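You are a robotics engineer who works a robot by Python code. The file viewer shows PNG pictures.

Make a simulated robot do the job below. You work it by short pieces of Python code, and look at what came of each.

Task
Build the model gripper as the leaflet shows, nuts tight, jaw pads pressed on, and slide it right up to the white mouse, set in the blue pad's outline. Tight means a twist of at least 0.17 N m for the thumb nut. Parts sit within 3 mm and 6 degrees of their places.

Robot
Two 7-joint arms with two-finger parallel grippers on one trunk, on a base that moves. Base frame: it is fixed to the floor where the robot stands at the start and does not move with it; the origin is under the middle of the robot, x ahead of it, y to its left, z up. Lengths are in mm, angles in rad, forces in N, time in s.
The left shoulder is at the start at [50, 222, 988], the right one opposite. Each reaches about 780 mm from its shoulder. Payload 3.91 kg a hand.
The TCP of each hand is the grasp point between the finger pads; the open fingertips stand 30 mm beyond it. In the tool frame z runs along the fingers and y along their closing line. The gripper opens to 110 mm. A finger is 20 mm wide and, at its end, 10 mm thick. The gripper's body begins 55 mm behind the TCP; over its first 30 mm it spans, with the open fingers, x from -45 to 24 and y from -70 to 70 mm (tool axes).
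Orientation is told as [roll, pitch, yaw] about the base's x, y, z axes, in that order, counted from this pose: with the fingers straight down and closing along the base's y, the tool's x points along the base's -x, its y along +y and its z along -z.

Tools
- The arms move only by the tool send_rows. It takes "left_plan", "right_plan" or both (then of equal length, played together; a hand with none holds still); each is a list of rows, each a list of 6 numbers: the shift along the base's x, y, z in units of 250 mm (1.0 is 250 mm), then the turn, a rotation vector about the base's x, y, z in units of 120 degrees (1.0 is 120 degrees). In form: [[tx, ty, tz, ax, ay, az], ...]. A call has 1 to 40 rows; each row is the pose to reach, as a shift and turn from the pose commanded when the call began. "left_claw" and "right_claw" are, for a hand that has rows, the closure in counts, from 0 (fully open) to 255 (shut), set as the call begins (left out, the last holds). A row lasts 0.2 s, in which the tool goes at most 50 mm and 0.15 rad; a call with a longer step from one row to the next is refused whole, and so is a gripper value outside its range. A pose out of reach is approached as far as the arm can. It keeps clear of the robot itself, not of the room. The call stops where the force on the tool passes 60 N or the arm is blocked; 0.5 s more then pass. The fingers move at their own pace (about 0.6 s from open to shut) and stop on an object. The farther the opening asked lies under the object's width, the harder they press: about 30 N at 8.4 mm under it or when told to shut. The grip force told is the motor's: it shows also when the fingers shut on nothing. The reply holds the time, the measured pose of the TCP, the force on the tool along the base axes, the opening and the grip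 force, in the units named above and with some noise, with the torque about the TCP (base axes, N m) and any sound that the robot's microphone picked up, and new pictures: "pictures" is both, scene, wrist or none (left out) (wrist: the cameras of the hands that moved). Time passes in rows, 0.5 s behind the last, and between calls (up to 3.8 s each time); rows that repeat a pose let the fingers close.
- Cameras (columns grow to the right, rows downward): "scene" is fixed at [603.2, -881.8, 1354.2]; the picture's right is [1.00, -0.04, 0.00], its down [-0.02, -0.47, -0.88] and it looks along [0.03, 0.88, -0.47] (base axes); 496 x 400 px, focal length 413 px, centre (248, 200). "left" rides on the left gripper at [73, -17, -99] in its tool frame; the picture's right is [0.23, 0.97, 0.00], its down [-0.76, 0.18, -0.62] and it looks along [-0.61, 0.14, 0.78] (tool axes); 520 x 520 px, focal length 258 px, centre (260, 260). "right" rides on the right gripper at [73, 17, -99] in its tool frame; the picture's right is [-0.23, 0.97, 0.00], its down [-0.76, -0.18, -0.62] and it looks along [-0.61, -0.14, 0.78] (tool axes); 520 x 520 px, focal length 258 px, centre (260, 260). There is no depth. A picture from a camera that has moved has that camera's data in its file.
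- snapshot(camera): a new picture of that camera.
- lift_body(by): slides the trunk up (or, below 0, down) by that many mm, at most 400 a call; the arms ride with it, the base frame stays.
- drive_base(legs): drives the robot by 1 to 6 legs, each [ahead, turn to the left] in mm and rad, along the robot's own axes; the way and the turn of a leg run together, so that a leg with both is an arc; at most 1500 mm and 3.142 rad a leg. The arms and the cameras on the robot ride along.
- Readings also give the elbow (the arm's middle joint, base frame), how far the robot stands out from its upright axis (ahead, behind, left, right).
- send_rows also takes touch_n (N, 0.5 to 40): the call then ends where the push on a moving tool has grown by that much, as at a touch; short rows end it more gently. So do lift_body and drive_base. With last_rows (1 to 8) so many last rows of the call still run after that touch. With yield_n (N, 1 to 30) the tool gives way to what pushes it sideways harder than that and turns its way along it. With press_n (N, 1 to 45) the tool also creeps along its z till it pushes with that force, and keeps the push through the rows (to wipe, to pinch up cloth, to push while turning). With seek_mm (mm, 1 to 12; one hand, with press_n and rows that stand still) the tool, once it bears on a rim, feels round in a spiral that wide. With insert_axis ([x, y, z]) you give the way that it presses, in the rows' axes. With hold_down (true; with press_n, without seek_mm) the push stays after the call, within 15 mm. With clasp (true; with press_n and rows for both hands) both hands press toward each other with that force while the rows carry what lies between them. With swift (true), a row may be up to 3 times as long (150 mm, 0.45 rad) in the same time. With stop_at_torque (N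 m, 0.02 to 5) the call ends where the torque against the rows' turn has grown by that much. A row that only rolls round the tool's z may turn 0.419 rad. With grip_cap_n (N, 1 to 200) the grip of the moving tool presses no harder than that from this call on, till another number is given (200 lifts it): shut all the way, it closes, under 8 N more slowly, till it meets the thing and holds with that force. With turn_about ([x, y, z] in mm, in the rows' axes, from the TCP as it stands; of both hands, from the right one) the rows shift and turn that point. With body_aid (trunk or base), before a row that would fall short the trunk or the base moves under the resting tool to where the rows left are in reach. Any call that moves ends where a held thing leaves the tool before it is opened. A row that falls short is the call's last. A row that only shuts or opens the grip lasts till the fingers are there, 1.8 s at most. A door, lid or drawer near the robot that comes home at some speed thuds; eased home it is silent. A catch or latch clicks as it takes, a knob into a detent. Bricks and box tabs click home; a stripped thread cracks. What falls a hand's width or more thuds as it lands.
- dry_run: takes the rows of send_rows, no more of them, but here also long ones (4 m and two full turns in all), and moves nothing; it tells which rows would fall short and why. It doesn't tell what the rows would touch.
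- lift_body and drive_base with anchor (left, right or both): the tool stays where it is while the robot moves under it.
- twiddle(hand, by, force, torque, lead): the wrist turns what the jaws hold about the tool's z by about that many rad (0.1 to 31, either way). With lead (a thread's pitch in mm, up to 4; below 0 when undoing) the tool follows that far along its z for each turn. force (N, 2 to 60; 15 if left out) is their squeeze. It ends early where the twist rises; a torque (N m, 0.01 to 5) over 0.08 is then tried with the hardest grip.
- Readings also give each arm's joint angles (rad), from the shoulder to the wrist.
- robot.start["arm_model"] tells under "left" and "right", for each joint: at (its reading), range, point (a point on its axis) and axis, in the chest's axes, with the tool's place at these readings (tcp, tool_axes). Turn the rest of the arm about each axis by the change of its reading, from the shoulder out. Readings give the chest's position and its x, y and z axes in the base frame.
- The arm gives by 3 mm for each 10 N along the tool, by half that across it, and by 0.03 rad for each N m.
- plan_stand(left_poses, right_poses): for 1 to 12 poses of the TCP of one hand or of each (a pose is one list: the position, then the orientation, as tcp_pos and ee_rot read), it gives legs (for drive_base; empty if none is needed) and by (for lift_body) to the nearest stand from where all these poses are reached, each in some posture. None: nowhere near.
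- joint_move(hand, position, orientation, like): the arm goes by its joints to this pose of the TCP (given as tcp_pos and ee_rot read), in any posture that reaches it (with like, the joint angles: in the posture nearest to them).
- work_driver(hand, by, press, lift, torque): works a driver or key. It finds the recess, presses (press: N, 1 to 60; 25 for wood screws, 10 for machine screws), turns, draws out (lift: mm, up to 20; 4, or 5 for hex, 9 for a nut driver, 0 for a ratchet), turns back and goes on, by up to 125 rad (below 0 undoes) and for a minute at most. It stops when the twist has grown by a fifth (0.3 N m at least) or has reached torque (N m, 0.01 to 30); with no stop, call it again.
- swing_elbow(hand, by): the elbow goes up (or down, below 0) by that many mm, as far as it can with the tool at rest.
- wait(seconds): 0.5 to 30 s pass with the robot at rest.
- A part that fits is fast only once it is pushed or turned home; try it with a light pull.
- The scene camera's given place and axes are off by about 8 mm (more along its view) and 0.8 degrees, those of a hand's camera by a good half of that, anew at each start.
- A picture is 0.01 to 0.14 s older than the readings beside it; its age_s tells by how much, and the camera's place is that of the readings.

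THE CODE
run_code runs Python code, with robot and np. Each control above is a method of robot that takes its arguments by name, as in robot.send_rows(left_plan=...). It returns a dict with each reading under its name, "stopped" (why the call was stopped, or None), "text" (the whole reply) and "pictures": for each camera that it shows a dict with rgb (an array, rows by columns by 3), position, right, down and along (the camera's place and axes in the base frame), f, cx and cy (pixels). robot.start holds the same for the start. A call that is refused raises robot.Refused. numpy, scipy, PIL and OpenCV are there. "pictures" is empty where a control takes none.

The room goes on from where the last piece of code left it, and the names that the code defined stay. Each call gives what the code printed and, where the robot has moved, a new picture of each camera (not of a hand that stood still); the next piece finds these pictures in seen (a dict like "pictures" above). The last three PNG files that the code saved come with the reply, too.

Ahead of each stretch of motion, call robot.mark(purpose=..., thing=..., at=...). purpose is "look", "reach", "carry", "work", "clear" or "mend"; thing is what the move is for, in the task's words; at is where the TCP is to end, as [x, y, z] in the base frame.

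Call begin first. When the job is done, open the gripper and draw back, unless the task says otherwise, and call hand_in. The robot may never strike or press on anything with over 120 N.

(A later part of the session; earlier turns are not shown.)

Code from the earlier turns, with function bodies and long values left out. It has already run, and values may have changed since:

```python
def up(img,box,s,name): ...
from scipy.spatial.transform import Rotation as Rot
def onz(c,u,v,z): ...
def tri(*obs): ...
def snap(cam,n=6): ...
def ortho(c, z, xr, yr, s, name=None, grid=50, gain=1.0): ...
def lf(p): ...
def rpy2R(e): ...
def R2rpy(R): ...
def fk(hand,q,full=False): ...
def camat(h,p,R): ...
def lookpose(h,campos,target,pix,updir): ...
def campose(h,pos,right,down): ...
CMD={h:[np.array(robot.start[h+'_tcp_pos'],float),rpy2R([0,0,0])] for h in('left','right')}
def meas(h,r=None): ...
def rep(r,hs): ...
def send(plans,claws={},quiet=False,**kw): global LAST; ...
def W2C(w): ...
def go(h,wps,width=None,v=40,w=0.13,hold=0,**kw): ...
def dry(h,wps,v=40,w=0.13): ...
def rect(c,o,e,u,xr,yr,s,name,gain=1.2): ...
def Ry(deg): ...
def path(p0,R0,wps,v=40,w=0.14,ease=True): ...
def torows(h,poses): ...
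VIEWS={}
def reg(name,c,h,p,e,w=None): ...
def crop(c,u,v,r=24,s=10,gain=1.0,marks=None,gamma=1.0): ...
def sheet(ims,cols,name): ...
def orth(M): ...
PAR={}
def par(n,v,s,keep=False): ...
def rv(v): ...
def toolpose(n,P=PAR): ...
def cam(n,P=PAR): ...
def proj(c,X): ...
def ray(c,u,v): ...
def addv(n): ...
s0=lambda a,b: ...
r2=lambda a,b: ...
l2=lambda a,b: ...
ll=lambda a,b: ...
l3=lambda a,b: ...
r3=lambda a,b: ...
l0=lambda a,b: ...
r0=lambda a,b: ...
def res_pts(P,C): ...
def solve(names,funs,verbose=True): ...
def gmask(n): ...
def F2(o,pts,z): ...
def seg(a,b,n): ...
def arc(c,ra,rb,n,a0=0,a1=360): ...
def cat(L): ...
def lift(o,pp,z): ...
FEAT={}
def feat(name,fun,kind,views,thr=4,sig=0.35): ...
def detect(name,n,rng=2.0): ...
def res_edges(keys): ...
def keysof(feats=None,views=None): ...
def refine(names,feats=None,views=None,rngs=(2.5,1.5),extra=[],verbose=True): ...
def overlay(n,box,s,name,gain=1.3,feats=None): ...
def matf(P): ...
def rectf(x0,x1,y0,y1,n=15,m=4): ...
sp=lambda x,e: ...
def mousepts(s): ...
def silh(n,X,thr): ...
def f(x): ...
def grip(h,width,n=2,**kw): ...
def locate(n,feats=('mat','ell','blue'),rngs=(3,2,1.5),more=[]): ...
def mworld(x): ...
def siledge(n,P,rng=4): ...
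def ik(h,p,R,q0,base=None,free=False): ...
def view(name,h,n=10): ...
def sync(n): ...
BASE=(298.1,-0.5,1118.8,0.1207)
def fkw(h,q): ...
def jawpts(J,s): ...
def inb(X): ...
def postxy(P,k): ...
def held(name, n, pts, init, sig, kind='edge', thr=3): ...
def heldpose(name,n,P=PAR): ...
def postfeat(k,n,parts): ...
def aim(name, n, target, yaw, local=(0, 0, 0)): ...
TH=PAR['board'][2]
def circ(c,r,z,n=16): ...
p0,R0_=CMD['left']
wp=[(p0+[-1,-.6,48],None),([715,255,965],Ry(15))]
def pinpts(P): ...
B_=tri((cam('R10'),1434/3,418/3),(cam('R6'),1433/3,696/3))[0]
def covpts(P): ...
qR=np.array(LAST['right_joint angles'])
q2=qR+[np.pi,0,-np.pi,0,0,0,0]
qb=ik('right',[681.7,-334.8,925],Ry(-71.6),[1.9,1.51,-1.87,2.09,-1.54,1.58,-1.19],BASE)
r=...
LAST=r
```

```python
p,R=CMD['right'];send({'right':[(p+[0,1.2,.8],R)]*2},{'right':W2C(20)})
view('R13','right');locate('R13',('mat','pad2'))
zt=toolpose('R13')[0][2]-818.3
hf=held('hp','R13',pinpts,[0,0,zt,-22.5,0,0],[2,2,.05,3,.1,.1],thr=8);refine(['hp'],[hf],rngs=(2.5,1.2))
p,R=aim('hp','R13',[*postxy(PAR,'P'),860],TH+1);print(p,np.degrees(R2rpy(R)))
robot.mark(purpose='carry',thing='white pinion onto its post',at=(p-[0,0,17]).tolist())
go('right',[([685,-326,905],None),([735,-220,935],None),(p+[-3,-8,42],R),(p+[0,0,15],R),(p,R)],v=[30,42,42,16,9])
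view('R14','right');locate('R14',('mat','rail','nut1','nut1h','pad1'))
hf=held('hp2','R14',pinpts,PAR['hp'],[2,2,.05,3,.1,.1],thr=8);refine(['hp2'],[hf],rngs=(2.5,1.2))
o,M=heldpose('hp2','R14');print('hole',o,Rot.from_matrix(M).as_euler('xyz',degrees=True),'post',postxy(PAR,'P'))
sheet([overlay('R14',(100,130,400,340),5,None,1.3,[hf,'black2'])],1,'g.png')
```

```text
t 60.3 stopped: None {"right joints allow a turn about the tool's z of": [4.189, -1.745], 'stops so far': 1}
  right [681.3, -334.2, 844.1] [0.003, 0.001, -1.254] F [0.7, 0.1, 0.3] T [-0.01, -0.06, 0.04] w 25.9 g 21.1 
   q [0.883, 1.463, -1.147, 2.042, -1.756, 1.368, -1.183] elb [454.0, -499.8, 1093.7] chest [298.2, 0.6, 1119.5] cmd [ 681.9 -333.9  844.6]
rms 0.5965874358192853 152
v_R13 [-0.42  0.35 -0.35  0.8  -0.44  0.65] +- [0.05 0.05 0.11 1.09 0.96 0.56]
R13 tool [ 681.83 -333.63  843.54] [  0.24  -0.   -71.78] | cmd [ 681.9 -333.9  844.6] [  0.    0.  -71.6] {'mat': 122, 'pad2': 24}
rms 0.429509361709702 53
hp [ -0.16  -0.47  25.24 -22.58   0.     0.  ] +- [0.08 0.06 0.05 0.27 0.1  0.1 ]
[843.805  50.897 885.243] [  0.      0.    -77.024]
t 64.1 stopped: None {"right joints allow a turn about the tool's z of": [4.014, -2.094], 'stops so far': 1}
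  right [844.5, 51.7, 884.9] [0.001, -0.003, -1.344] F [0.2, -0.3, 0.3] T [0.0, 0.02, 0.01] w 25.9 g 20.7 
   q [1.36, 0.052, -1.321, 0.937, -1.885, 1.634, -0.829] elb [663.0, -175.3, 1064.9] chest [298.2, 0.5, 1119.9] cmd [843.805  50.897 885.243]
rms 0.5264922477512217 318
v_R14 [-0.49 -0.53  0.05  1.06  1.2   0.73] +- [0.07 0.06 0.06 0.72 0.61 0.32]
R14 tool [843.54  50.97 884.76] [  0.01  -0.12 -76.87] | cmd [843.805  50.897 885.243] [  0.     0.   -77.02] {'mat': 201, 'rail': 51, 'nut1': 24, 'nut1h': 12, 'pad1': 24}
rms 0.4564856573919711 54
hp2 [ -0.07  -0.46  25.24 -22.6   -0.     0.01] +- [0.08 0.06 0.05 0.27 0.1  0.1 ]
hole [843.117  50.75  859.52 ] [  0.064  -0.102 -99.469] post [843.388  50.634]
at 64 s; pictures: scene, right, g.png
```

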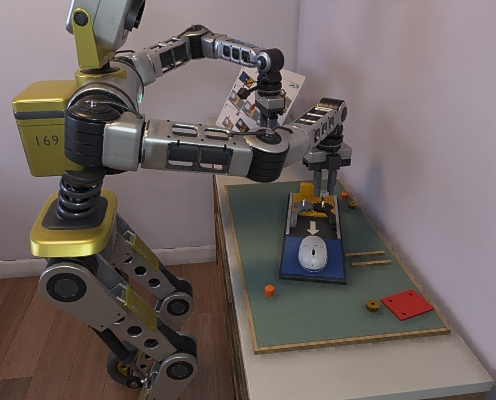

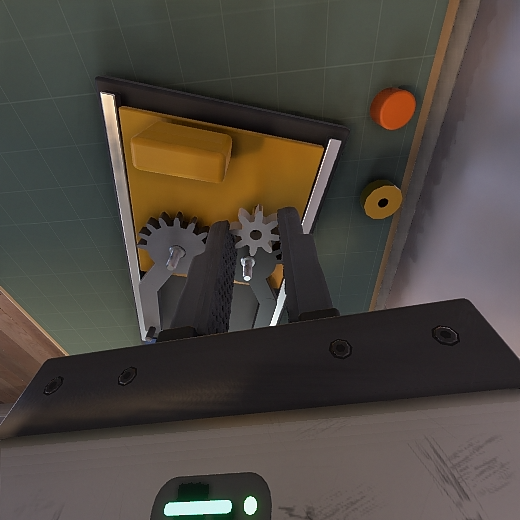

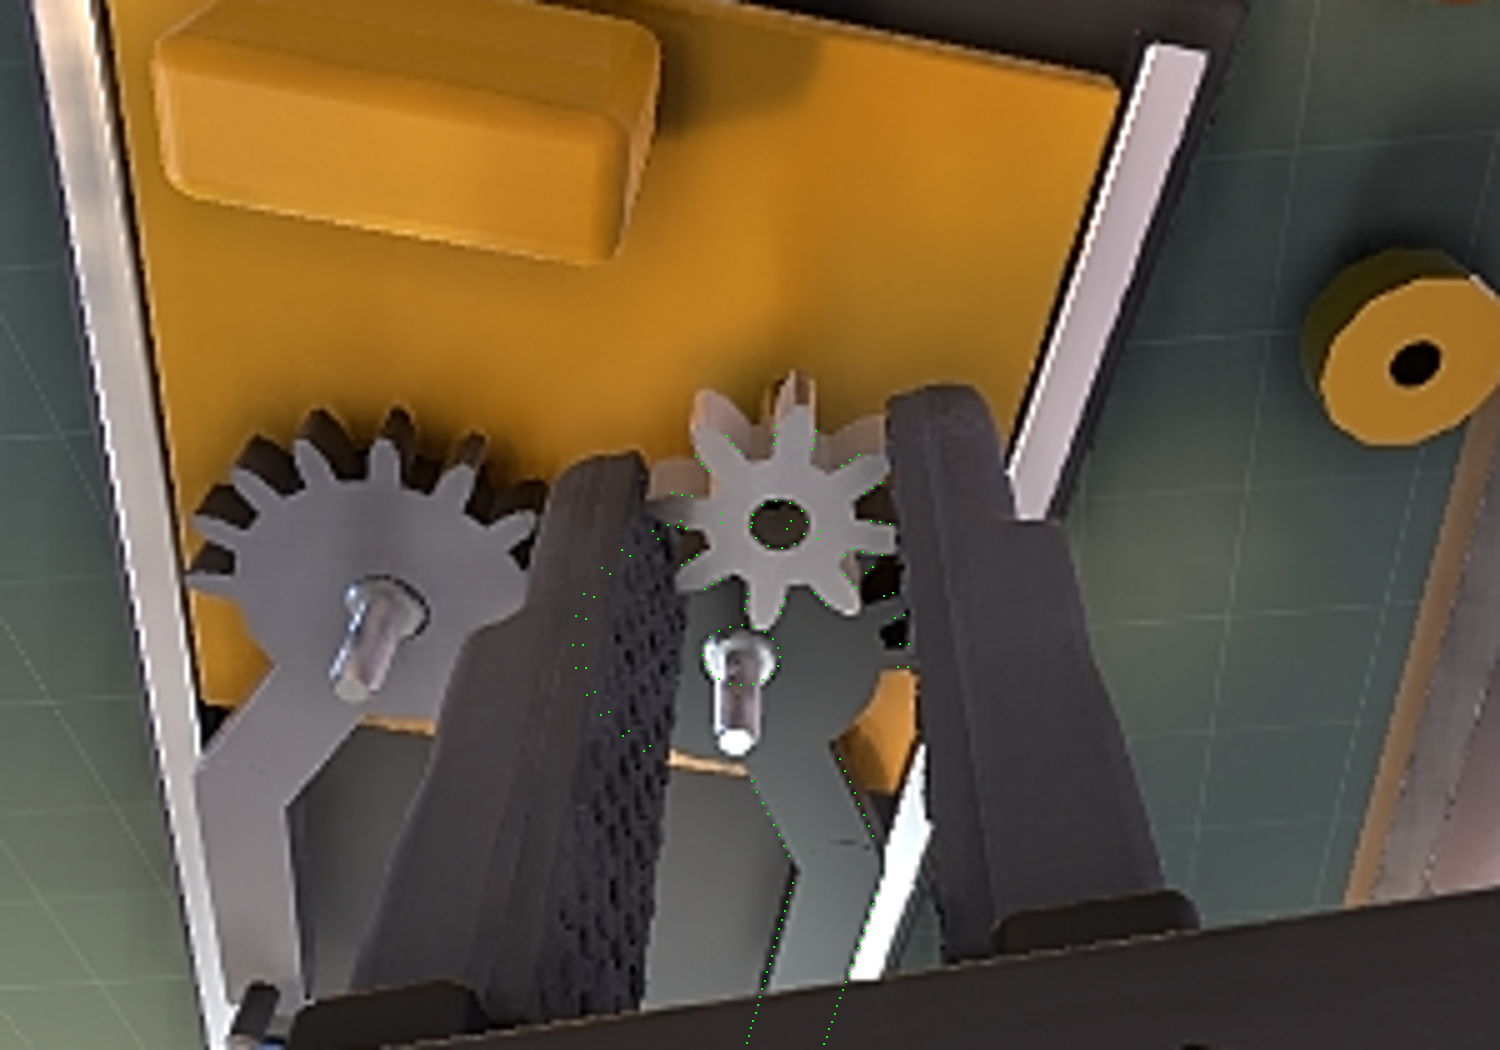

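```python
print(proj(cam('R14'),np.r_[postxy(PAR,'F'),855.3]),(100+736/5,130+741/5),proj(cam('R14'),np.r_[postxy(PAR,'N'),855.3]),(100+352/5,130+688/5))
p,R=CMD['right'];p=p+[.15,-.05,0];p[2]=869.5
go('right',[(p,R)],v=3,touch_n=6)
view('R15','right');locate('R15',('mat','rail','nut1','nut1h','pad1'))
o,M=heldpose('hp2','R15');print('hole',o,Rot.from_matrix(M).as_euler('xyz',degrees=True),'post',postxy(PAR,'P'))
sheet([crop(VIEWS['R15'],245,250,60,9,1.5)],1,'h.png')
```

```text
[246.836 277.793] (247.2, 278.2) [170.745 267.53 ] (170.4, 267.6)
t 65.7 stopped: None {"right joints allow a turn about the tool's z of": [4.014, -2.094], 'stops so far': 1}
  right [844.1, 49.8, 870.6] [0.001, -0.003, -1.344] F [-0.2, -0.1, 1.0] T [-0.06, 0.05, 0.0] w 25.9 g 20.7 
   q [1.339, 0.047, -1.333, 0.922, -1.894, 1.607, -0.838] elb [661.7, -172.4, 1056.5] chest [298.2, 0.6, 1119.9] cmd [843.955  50.847 869.5  ]
rms 0.5322554826416085 282
v_R15 [-0.4   0.73 -0.15  1.24  2.3   0.97] +- [0.06 0.06 0.05 0.74 0.59 0.33]
R15 tool [843.87  50.7  870.29] [ -0.04  -0.13 -76.89] | cmd [843.955  50.847 869.5  ] [  0.     0.   -77.02] {'mat': 174, 'rail': 43, 'nut1': 24, 'nut1h': 12, 'pad1': 23}
hole [843.432  50.471 845.044] [  0.019  -0.138 -99.491] post [843.388  50.634]
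at 66 s; pictures: scene, right, h.png
```

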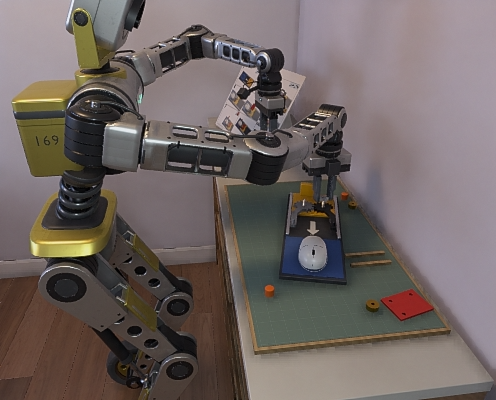

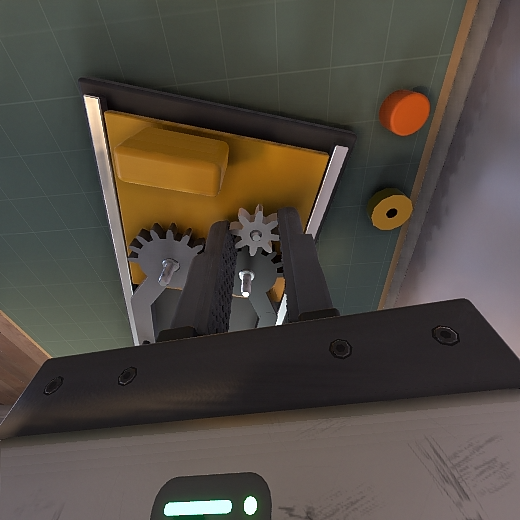

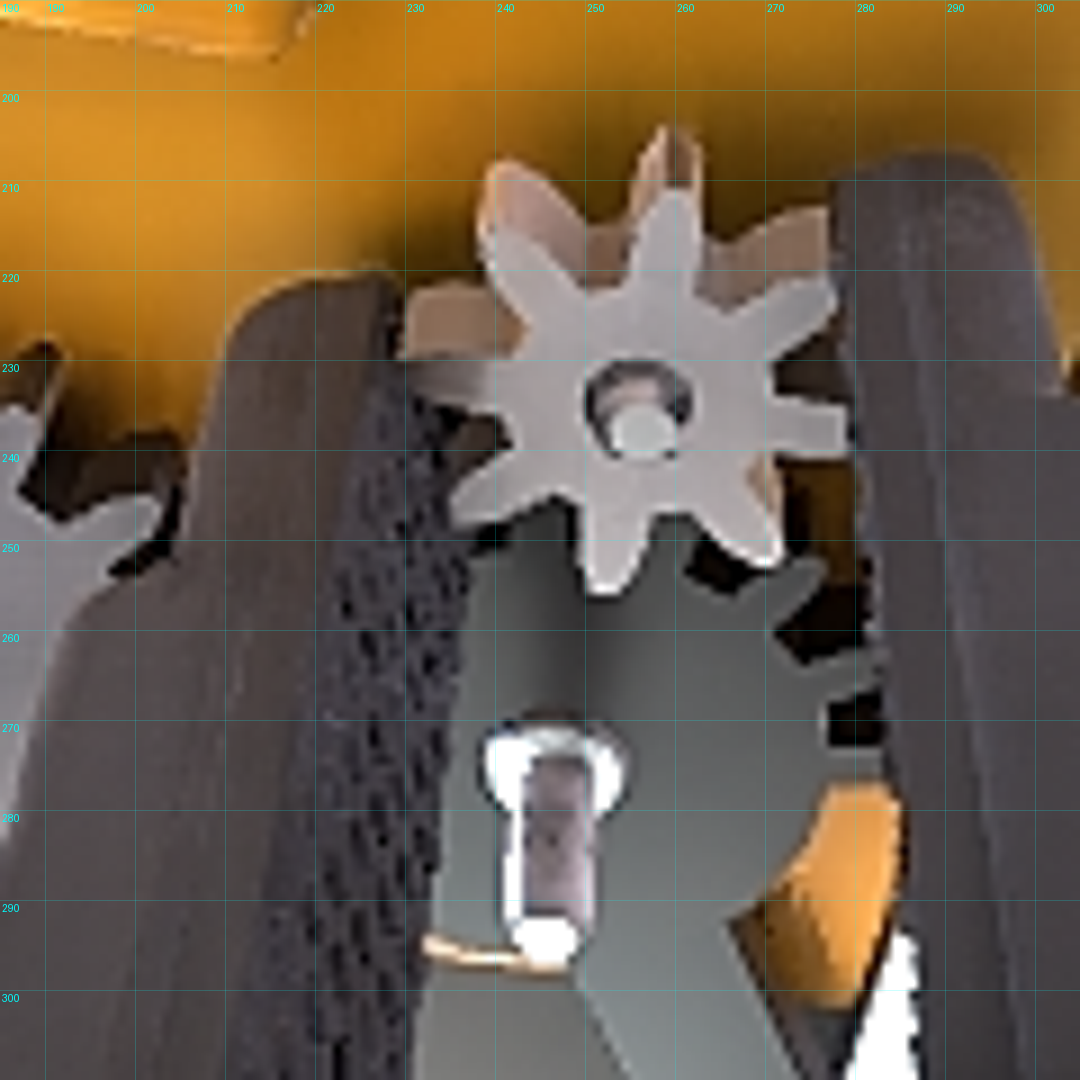

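```python
p,R=CMD['right']
go('right',[(p+[-.1,0,-1.5],R)],v=2)
robot.mark(purpose='clear',thing='white pinion',at=(p+[0,0,50]).tolist())
grip('right',36,1)
view('R16','right');locate('R16',('mat','rail','nut1','nut1h','pad1'))
par('pin2',[*postxy(PAR,'P'),TH,838.3],np.array([.3,.3,8,3]));feat('pin2',lambda P:lift(P['pin2'],pinpts(P),P['pin2'][3]),'edge',['R16'],thr=6,sig=.5);refine(['pin2'],['pin2'],rngs=(2.5,1.2))
sheet([crop(VIEWS['R16'],245,250,60,9,1.5)],1,'i.png')
```

```text
t 66.0 stopped: None {"right joints allow a turn about the tool's z of": [4.014, -2.094], 'stops so far': 1}
  right [844.1, 49.8, 870.6] [0.0, -0.003, -1.344] F [0.1, -0.7, 4.9] T [-0.05, 0.08, -0.02] w 25.9 g 20.7 
   q [1.339, 0.047, -1.333, 0.92, -1.894, 1.607, -0.84] elb [661.7, -172.4, 1056.5] chest [298.0, 0.6, 1120.0] cmd [843.855  50.847 868.   ]
t 67.2 stopped: None {'left_mean force': [-0.07, 0.36, 0.01], 'right_mean force': [0.39, -0.12, 0.5], "right joints allow a turn about the tool's z of": [4.014, -2.094], 'stops so far': 1}
  right [844.0, 49.8, 870.7] [0.001, -0.003, -1.344] F [0.5, 0.7, -0.3] T [-0.01, -0.01, 0.0] w 36.0 g 0.0 
   q [1.339, 0.047, -1.333, 0.922, -1.894, 1.607, -0.838] elb [661.7, -172.4, 1056.5] chest [298.2, 0.6, 1119.9] cmd [843.855  50.847 868.   ]
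rms 0.524982402989326 283
v_R16 [-0.36  0.71 -0.19  1.24  2.58  1.06] +- [0.06 0.06 0.05 0.75 0.6  0.33]
R16 tool [843.81  50.73 870.35] [ -0.06  -0.13 -76.88] | cmd [843.855  50.847 868.   ] [  0.     0.   -77.02] {'mat': 167, 'rail': 51, 'nut1': 24, 'nut1h': 12, 'pad1': 23}
rms 0.5956701302356332 60
pin2 [ 843.45   50.64 -101.14  837.88] +- [0.06 0.29 0.25 0.49]
at 67 s; pictures: scene, right, i.png
```

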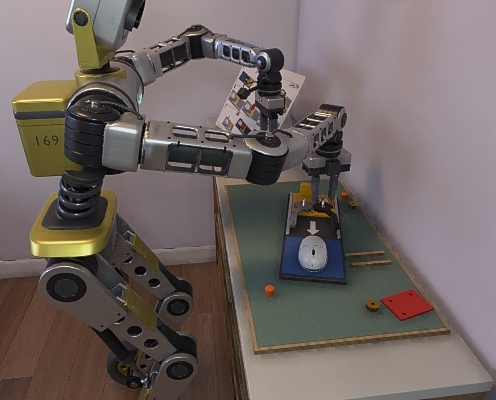

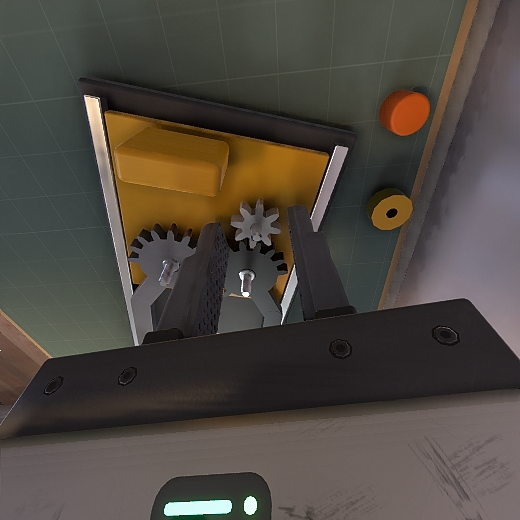

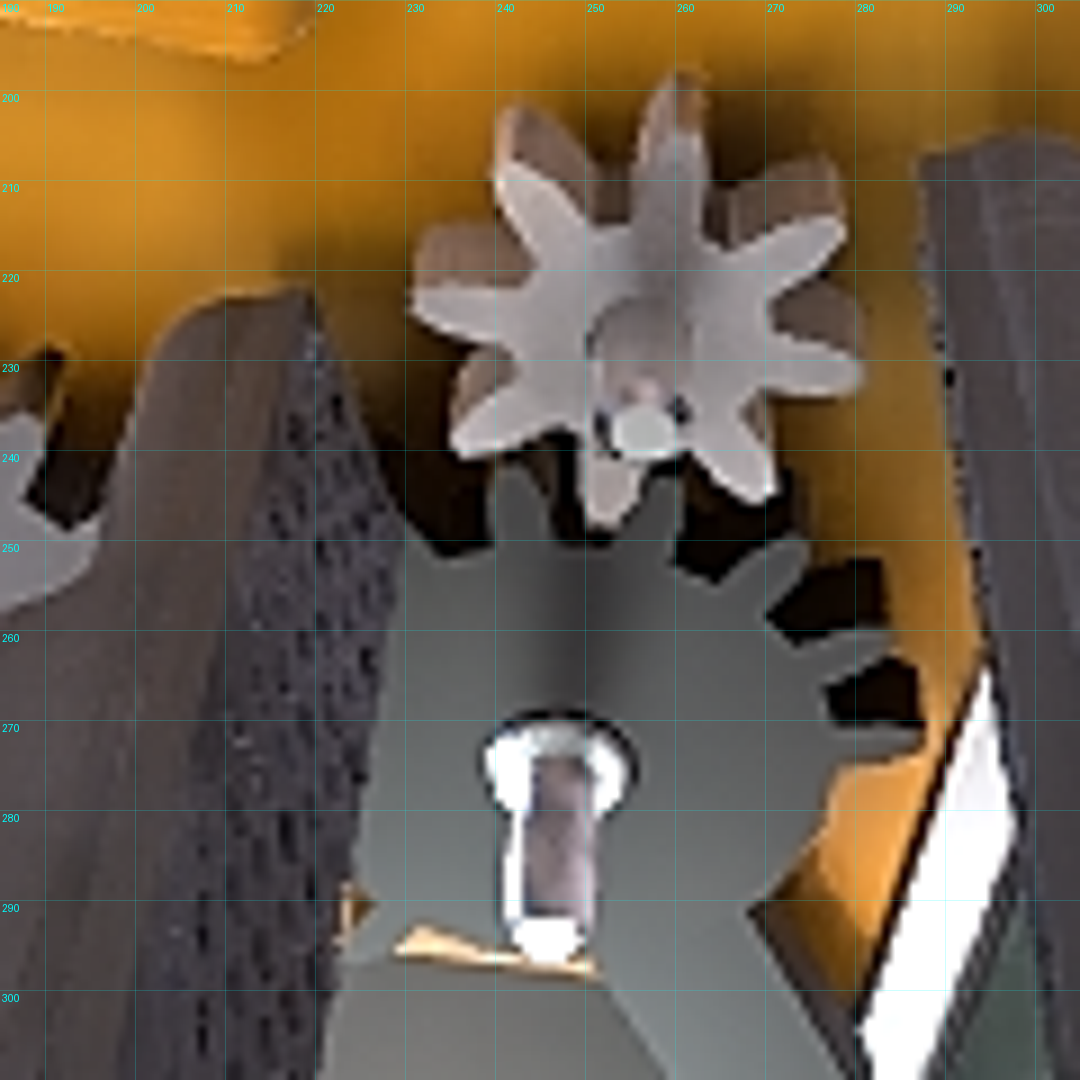

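```python
par('grey2',[*postxy(PAR,'N'),TH,838.2],np.array([.3,.3,3,.3]));feat('grey2',lambda P:lift(P['grey2'],jawpts(P['jaw'],-1),P['grey2'][3]),'edge',['R14'],thr=3,sig=.5)
for n in('R14','R15','R16'):
    for f_ in('black2','grey2'): FEAT[f_]['views']=[n]
    print(n);refine(['black2','grey2'],['black2','grey2'],rngs=(2.5,1.5,1))
sheet([overlay(n,(110,200,310,350),4.5,None,1.5,['black2','grey2']) for n in('R14','R15','R16')]+[crop(snap('scene'),314,215,42,8,1.5)],2,'j.png')
```

```text
R14
rms 0.7174667264662241 123
black2 [ 836.87   14.7  -100.75  838.28] +- [0.09 0.21 0.17 0.24]
grey2 [ 789.4    23.73 -100.3   838.27] +- [0.11 0.18 0.08 0.22]
R15
rms 0.644172117443168 105
black2 [ 837.     14.94 -101.3   838.1 ] +- [0.08 0.22 0.22 0.23]
grey2 [ 789.31   23.67 -100.31  838.32] +- [0.11 0.19 0.08 0.21]
R16
rms 0.6037768153829902 95
black2 [837.04  14.91 -96.57 838.19] +- [0.07 0.22 0.21 0.23]
grey2 [ 789.51   23.58 -100.59  838.56] +- [0.12 0.19 0.09 0.22]
at 67 s; pictures: j.png
```

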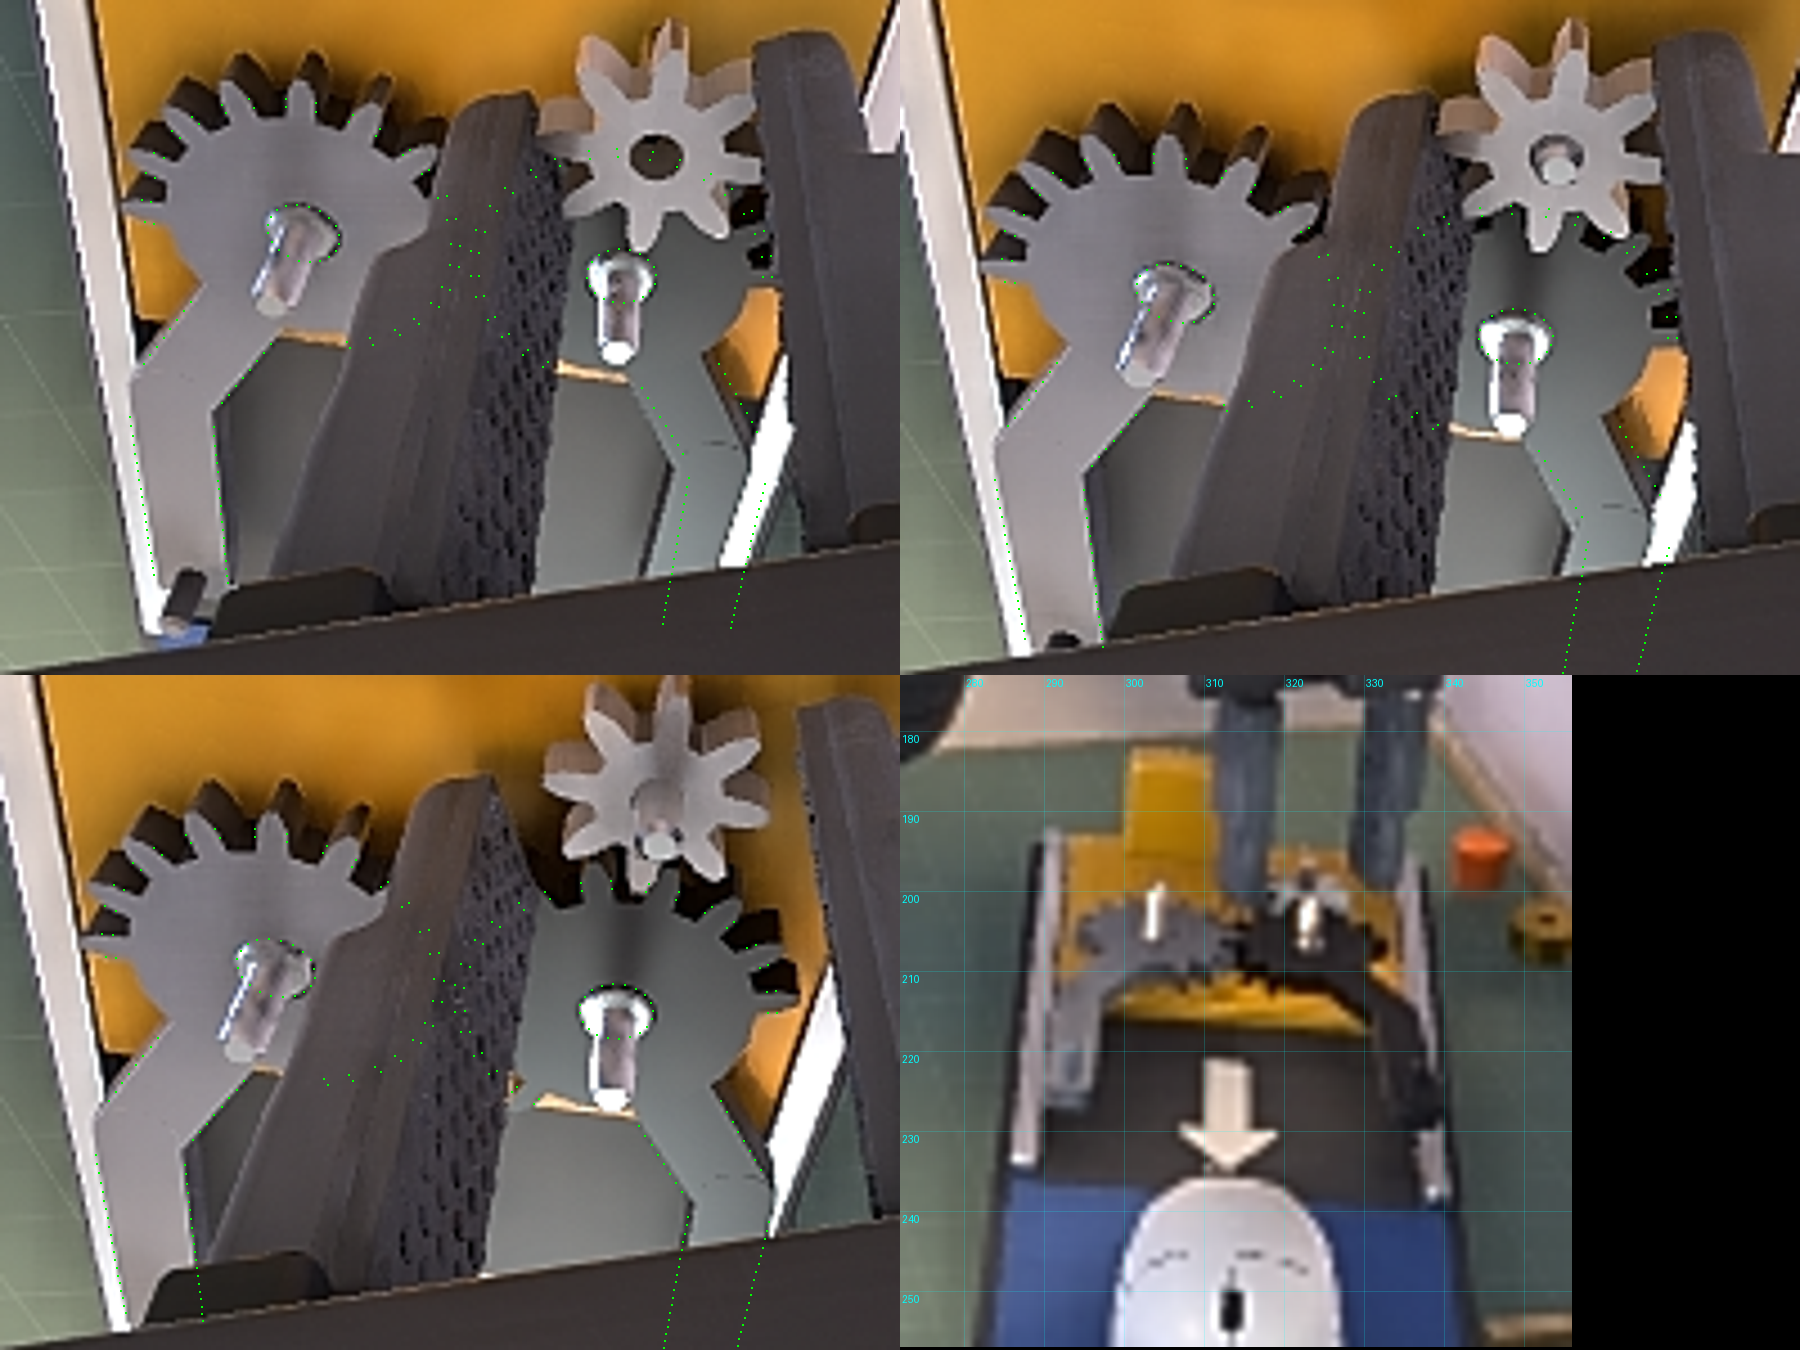

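```python
def W(x,y,z): return F2(PAR['board'],[(x,y)],z)[0]
PX=PAR['post'][0]
print('wall',[onz(cam('R14'),u,v,802).round(1) for u,v in((477,5),(430,160),(392,290))],[onz(cam('L7'),u,v,802).round(1) for u,v in((102,2),(0,232))],[onz(cam('R10'),u,v,802).round(1) for u,v in((490,261),(519,212))])
print('table corner',tri((cam('R10'),1469/3,784/3),(cam('R2'),100+362/3.5,60+798/3.5),(cam('S0'),493.5,382)),tri((cam('R10'),660/3,851/3),(cam('R3'),1339/3,709/3)))
print('tab',[ (t[0].round(1),inb(t[0]).round(1),t[1]) for t in [tri((cam('R14'),100+612/5,130+262/5),(cam('L4'),280+664/6,140+678/6))]])
sync('R16');p0,R0_=CMD['right']
T=W(PX+72,47.0,865.5)
wp=[(p0+[0,0,32],None),(T+[0,0,34],Ry(TH)),(T,None)]
dry('right',wp)
robot.mark(purpose='mend',thing='black jaw, square it again',at=T.tolist())
go('right',wp,v=[18,32,14],width=40)
view('R17','right');locate('R17',('mat','rail','nut1','nut1h'))
FEAT['black2']['views']=['R17'];FEAT['grey2']['views']=['R17'];refine(['black2','grey2'],['black2','grey2'],rngs=(2.5,1.2))
print(inb(toolpose('R17')[0]))
```

```text
wall [array([952. , 146.7, 802. ]), array([959.2,  72.6, 802. ]), array([972.4, -49.9, 802. ])] [array([965. ,  15.1, 802. ]), array([955.4, 222.7, 802. ])] [array([1007.8, -471.3,  802. ]), array([1002.3, -395.7,  802. ])]
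table corner (array([1013.884, -471.169,  793.472]), [5.993775702493144, 6.6054710619432795, 2.7369780375321833]) (array([ 628.536, -509.668,  796.874]), [0.28685985014504234, 0.28685985014510684])
tab [(array([828. ,  82.4, 864.4]), array([-264. ,    3.1]), [0.3034275644492452, 0.30342756444930474])]
every row is in reach
t 69.5 stopped: None {"right joints allow a turn about the tool's z of": [3.665, -2.443], 'stops so far': 1}
  right [846.5, -59.8, 863.0] [0.004, 0.002, -1.754] F [0.1, 0.5, 0.1] T [0.01, 0.01, 0.0] w 40.0 g 0.0 
   q [1.272, 0.393, -1.292, 1.239, -1.887, 1.625, -0.469] elb [657.1, -276.5, 1042.9] chest [298.2, 0.6, 1119.9] cmd [846.075 -59.761 865.5  ]
rms 0.6504317306228181 177
v_R17 [-0.76  0.07  0.18 -0.39  0.13  0.12] +- [0.05 0.08 0.07 1.   0.54 0.38]
R17 tool [846.34 -59.54 863.07] [   0.17    0.03 -100.48] | cmd [846.075 -59.761 865.5  ] [   0.     0.  -100.6] {'mat': 131, 'rail': 40}
rms 0.7439297915134231 206
black2 [837.08  15.21 -95.85 838.2 ] +- [0.08 0.04 0.04 0.23]
grey2 [ 789.09   23.55 -100.74  838.13] +- [0.16 0.05 0.06 0.21]
[-127.923   47.224]
at 69 s; pictures: scene, right
```

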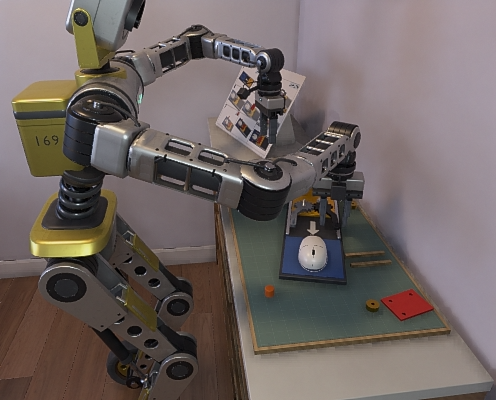

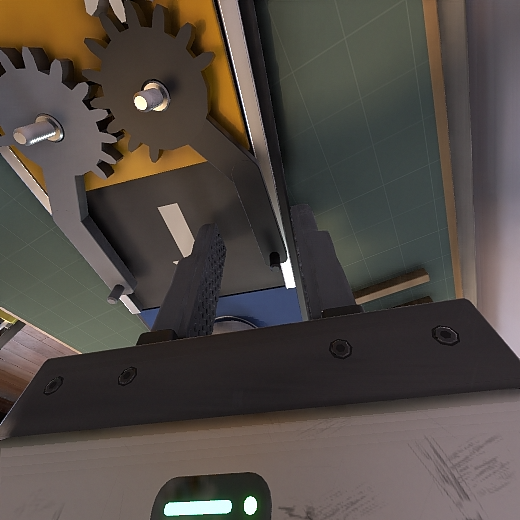

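```python
CMD['right'][0][2]-=2.35
grip('right',12.5,2)
view('R18','right');locate('R18',('mat','rail'))
PAR['black2'][2]=TH
FEAT['black2']['views']=['R18'];FEAT['grey2']['views']=['R18'];refine(['black2','grey2'],['black2','grey2'],rngs=(3,1.2))
```

```text
t 70.2 stopped: None {'left_mean force': [-0.12, 0.13, 0.04], 'right_mean force': [-0.04, -0.18, -0.06], "right joints allow a turn about the tool's z of": [3.665, -2.443], 'stops so far': 1}
  right [846.5, -59.8, 862.9] [0.002, 0.001, -1.763] F [-0.3, -0.1, -0.8] T [0.02, 0.04, -0.01] w 13.4 g 4.4 
   q [1.272, 0.393, -1.292, 1.239, -1.888, 1.627, -0.461] elb [657.1, -276.5, 1042.9] chest [298.2, 0.6, 1119.9] cmd [846.075 -59.761 863.15 ]
rms 0.5695213170314595 181
v_R18 [-0.01 -0.25 -0.17 -0.84 -0.58  0.87] +- [0.05 0.08 0.07 0.98 0.54 0.38]
R18 tool [846.31 -59.51 863.09] [   0.19    0.07 -100.98] | cmd [846.075 -59.761 863.15 ] [   0.     0.  -100.6] {'mat': 144, 'rail': 31}
rms 0.7011957948509342 178
black2 [ 836.64   15.22 -100.55  838.03] +- [0.09 0.04 0.06 0.24]
grey2 [ 789.04   23.57 -100.66  838.25] +- [0.16 0.05 0.06 0.21]
at 70 s; pictures: scene, right
```

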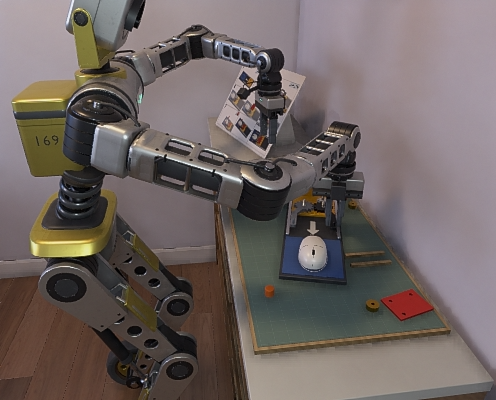

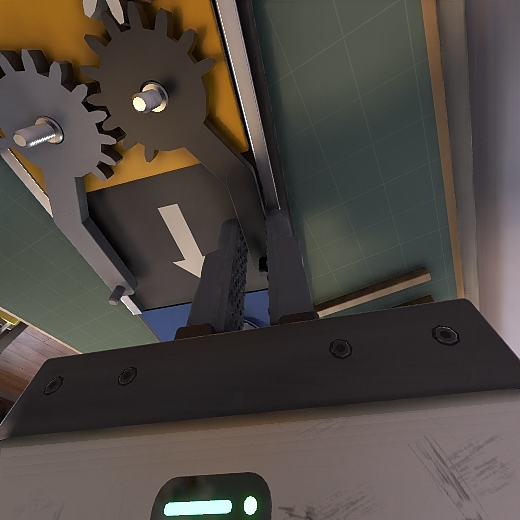

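```python
G=F2(PAR['cov'],[(-17,-24+17)],843.0)[0];YC=PAR['cov'][2]-90;print(G,YC)
p0,R0_=CMD['right']
wp=[(p0+[0,0,45],None),([835,-190,925],Ry(-225)),([880,-310,915],Ry(-325)),(G+[0,0,45],Ry(YC))]
ps=[(p0,R0_)]+path(p0,R0_,wp,v=[25,40,40,25],w=0.145);print(len(ps))
print(robot.dry_run(right_plan=torows('right',ps+[(G,Ry(YC))]))['text'])
def wallgap(p,R):
    pts=[[x,y,z] for x in(-45,27) for y in(-75,75) for z in(-55,-100)]+[[x,y,z] for x in(75,103) for y in(-32,32) for z in(-95,-125)]+[[45*np.cos(a),45*np.sin(a),z] for a in np.arange(8)*np.pi/4 for z in(-110,-220)]
    X=p+np.array(pts)@R.T;return ((965-0.088*X[:,1]-X[:,0])*0.996).min()
print([round(wallgap(*a)) for a in ps])
```

```text
[ 913.305 -323.039  843.   ] 19.679968176868016
33
every row is in reach
[44, 44, 44, 45, 48, 39, 33, 28, 26, 26, 28, 32, 33, 32, 33, 37, 43, 51, 59, 63, 59, 57, 57, 52, 44, 39, 35, 33, 32, 34, 30, 22, 17]
at 70 s; pictures: scene
```

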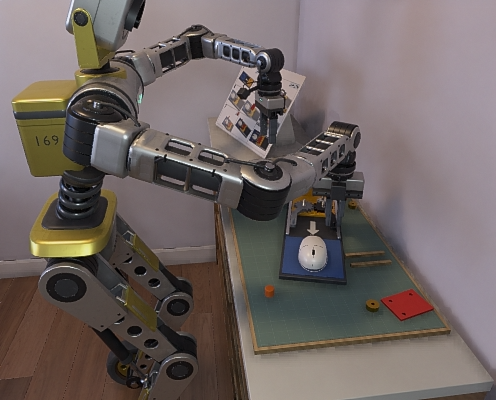

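```python
robot.mark(purpose='reach',thing='red cover plate',at=G.tolist())
send({'right':ps},{'right':W2C(73)})
view('R19','right');locate('R19',('mat','nut2','nut2h','cov'))
overlay('R19',(60,40,460,340),3.5,'k.png',1.2)
```

```text
t 77.6 stopped: None {"right joints allow a turn about the tool's z of": [0.0, -5.934], 'stops so far': 1}
  right [913.7, -321.9, 888.5] [0.007, 0.005, 0.343] F [-0.1, 0.4, -0.3] T [-0.01, -0.01, 0.0] w 73.3 g 0.1 
   q [1.248, 0.663, -0.951, 0.824, -2.035, 1.695, 2.972] elb [628.1, -353.2, 1053.1] chest [298.4, 0.8, 1119.8] cmd [ 913.305 -323.039  888.   ]
rms 0.7083077274576632 252
v_R19 [-1.16  0.24  0.12 -2.32 -2.45  0.19] +- [0.09 0.08 0.11 0.9  1.12 0.54]
R19 tool [ 912.75 -322.31  888.67] [ 0.2   0.22 19.67] | cmd [ 913.305 -323.039  888.   ] [ 0.    0.   19.68] {'mat': 111, 'nut2': 23, 'nut2h': 12, 'cov': 100}
at 78 s; pictures: scene, right, k.png
```

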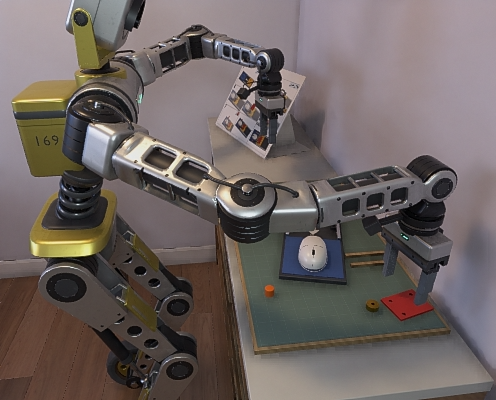

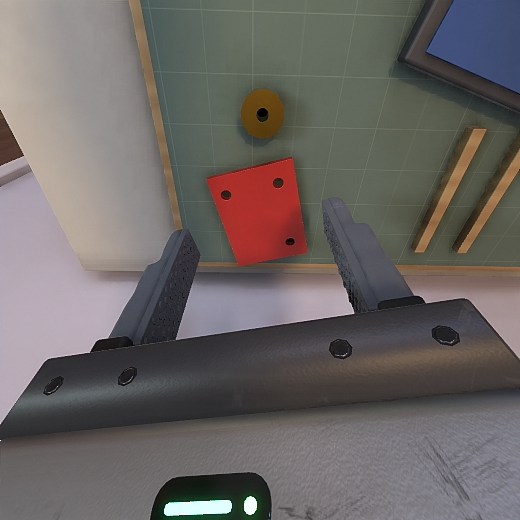

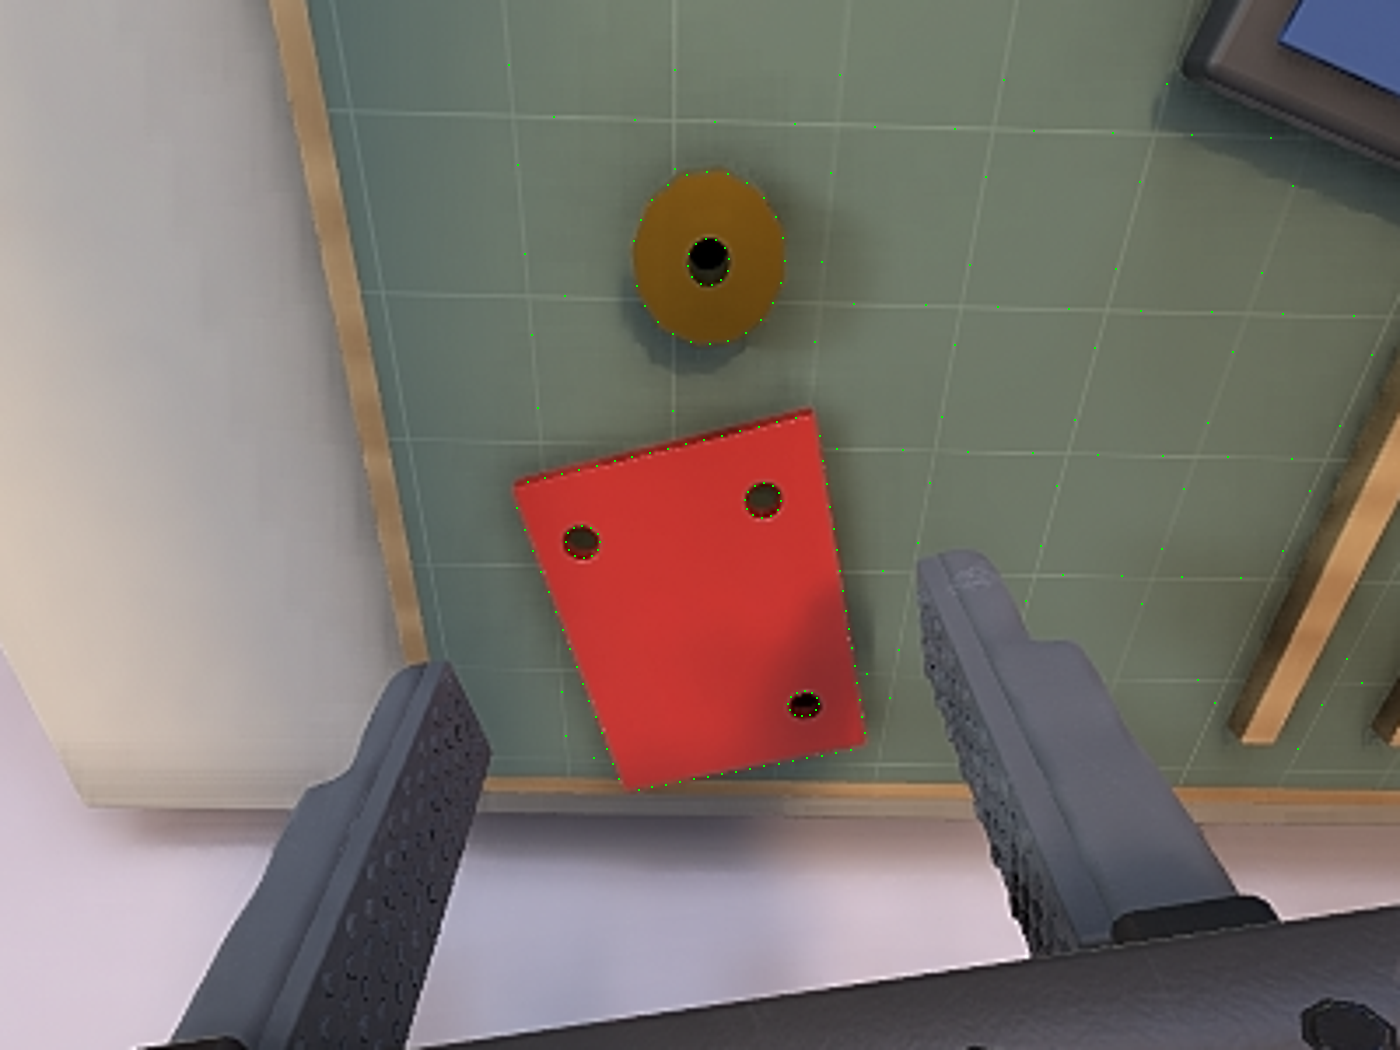

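```python
refine(['v_R19','cov','covS'],['mat','nut2','nut2h','cov'],['R19','R10','R6','R7','R2','S0'],rngs=(1.5,1))
G=F2(PAR['cov'],[(-17,-24+17)],842.8)[0]
go('right',[(G+[0,0,10],Ry(YC)),(G,Ry(YC))],v=[18,6])
view('R20','right');locate('R20',('mat','nut2','nut2h','cov'))
```

```text
rms 0.46864221100020803 1294
v_R19 [-0.95  0.16 -0.26 -0.86 -0.04  0.19] +- [0.1  0.09 0.13 0.94 1.17 0.58]
cov [ 900.95 -309.42  109.75  815.59] +- [0.07 0.07 0.09 0.07]
covS [ 12.28 -45.95  13.8  -62.38   3.44] +- [0.09 0.1  0.07 0.16 0.04]
t 79.2 stopped: None {"right joints allow a turn about the tool's z of": [0.0, -5.934], 'stops so far': 1}
  right [912.5, -323.3, 842.9] [0.005, 0.004, 0.338] F [-1.0, -0.4, -0.7] T [-0.01, -0.05, 0.01] w 73.3 g 0.1 
   q [1.18, 0.641, -0.962, 0.771, -2.044, 1.595, 2.955] elb [628.8, -352.0, 1034.9] chest [298.2, 0.6, 1119.8] cmd [ 913.279 -323.059  842.8  ]
rms 0.7214015264039836 216
v_R20 [-0.71  0.03 -0.72 -0.85 -1.12 -0.18] +- [0.05 0.04 0.08 0.92 1.   0.53]
R20 tool [ 912.71 -323.42  842.49] [ 0.18  0.2  19.4 ] | cmd [ 913.279 -323.059  842.8  ] [ 0.    0.   19.68] {'mat': 78, 'nut2': 20, 'nut2h': 12, 'cov': 100}
at 79 s; pictures: scene, right
```

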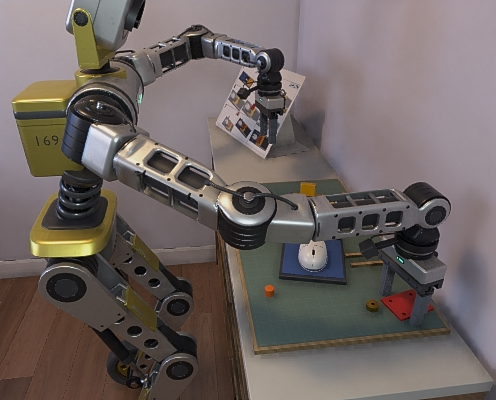

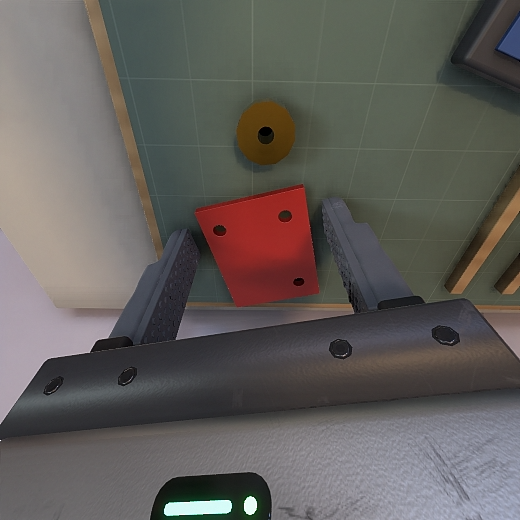

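```python
grip('right',49.5,2)
view('R21','right');locate('R21',('mat','nut2','nut2h'))
zt=toolpose('R21')[0][2]-815.5
hf=held('hc','R21',covpts,[7,17,zt,90,0,0],[2,2,.05,3,.1,.1],kind=lambda p:-p[...,0],thr=6);refine(['hc'],[hf],rngs=(3,1.2))
print(heldpose('hc','R21')[0])
p,R=aim('hc','R21',[*postxy(PAR,'F'),865],TH);print(p,np.degrees(R2rpy(R)))
p0,R0_=CMD['right']
wp=[(p0+[-4,0,35],None),([860,-270,925],Ry(-305)),([826,-80,930],Ry(-225)),(p+[-2,-4,25],R),(p,R)]
ps=path(p0,R0_,wp,v=[20,35,40,30,10],w=0.13);print(len(ps))
print(robot.dry_run(right_plan=torows('right',ps+[(p-[0,0,23],R)]))['text'],[round(wallgap(*a)) for a in ps])
```

```text
t 80.0 stopped: None {'left_mean force': [0.25, -0.13, -0.12], 'right_mean force': [-0.03, 0.41, 0.21], "right joints allow a turn about the tool's z of": [0.0, -5.934], 'stops so far': 1}
  right [912.6, -323.2, 843.4] [0.005, 0.002, 0.338] F [0.8, 0.2, 0.6] T [0.03, 0.01, -0.02] w 56.9 g 26.9 
   q [1.18, 0.641, -0.962, 0.773, -2.044, 1.597, 2.955] elb [628.8, -352.0, 1034.9] chest [298.2, 0.6, 1119.8] cmd [ 913.279 -323.059  842.8  ]
rms 0.6668796647755595 122
v_R21 [-0.7   0.08 -0.72 -0.33 -0.29  0.23] +- [0.05 0.06 0.14 1.11 1.22 0.67]
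R21 tool [ 912.82 -323.24  843.04] [ 0.23  0.15 19.42] | cmd [ 913.279 -323.059  842.8  ] [ 0.    0.   19.68] {'mat': 82, 'nut2': 22, 'nut2h': 12}
rms 0.6772083813576452 88
hc [ 6.51 16.54 27.52 90.6  -0.1  -0.02] +- [0.07 0.07 0.05 0.11 0.07 0.09]
[ 901.079 -309.736  815.603]
[833.583  32.72  892.518] [  0.      0.    168.801]
26
every row is in reach [18, 21, 23, 25, 29, 34, 39, 42, 44, 47, 51, 57, 61, 60, 61, 62, 63, 55, 47, 38, 31, 26, 23, 22, 21, 20]
at 80 s; pictures: scene, right
```

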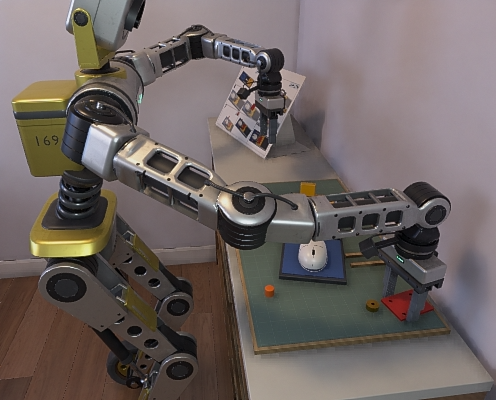

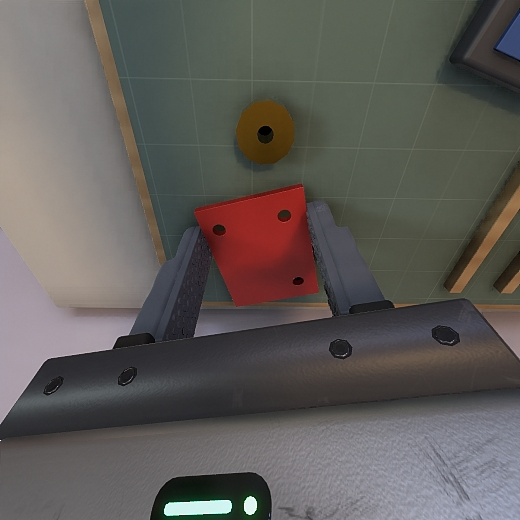

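```python
robot.mark(purpose='carry',thing='red cover plate onto the studs',at=(p-[0,0,21]).tolist())
send({'right':ps})
view('R22','right');locate('R22',('mat','rail','nut1','nut1h','pad1'))
hf=held('hc2','R22',covpts,PAR['hc'],[2,2,.3,3,2,2],kind=lambda p:-(p[...,0]-p[...,1]),thr=6);refine(['hc2'],[hf],rngs=(3,1.2))
o,M=heldpose('hc2','R22');print('hole',o,Rot.from_matrix(M).as_euler('xyz',degrees=True),'post',postxy(PAR,'F'))
sheet([overlay('R22',(170,160,350,330),5,None,1.3,[hf]),overlay('R21',(170,160,350,330),5,None,1.3,['hcR21'])],2,'l.png')
```

```text
t 85.6 stopped: None {"right joints allow a turn about the tool's z of": [1.745, -4.189], 'stops so far': 1}
  right [834.7, 31.7, 893.1] [-0.002, 0.001, 2.943] F [-0.8, 0.1, -1.3] T [0.03, 0.02, 0.01] w 56.9 g 26.6 
   q [1.361, 0.141, -1.328, 1.077, -1.857, 1.653, 1.218] elb [666.2, -201.7, 1062.4] chest [297.7, -0.2, 1121.2] cmd [833.583  32.72  892.518]
rms 0.5201158822283056 276
v_R22 [-1.06  0.26  0.02  1.77 -0.68  1.54] +- [0.06 0.08 0.07 0.6  0.74 0.28]
R22 tool [834.48  32.59 892.84] [ -0.2    0.07 168.66] | cmd [833.583  32.72  892.518] [  0.    0.  168.8] {'mat': 150, 'rail': 60, 'nut1': 24, 'nut1h': 12, 'pad1': 24}
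rms 0.5418305446946374 79
hc2 [ 6.43 16.62 27.45 90.6   0.02  0.14] +- [0.14 0.09 0.24 0.13 0.16 0.28]
hole [837.58   15.117 865.346] [   0.1      0.058 -100.743] post [836.761  15.234]
at 86 s; pictures: scene, right, l.png
```

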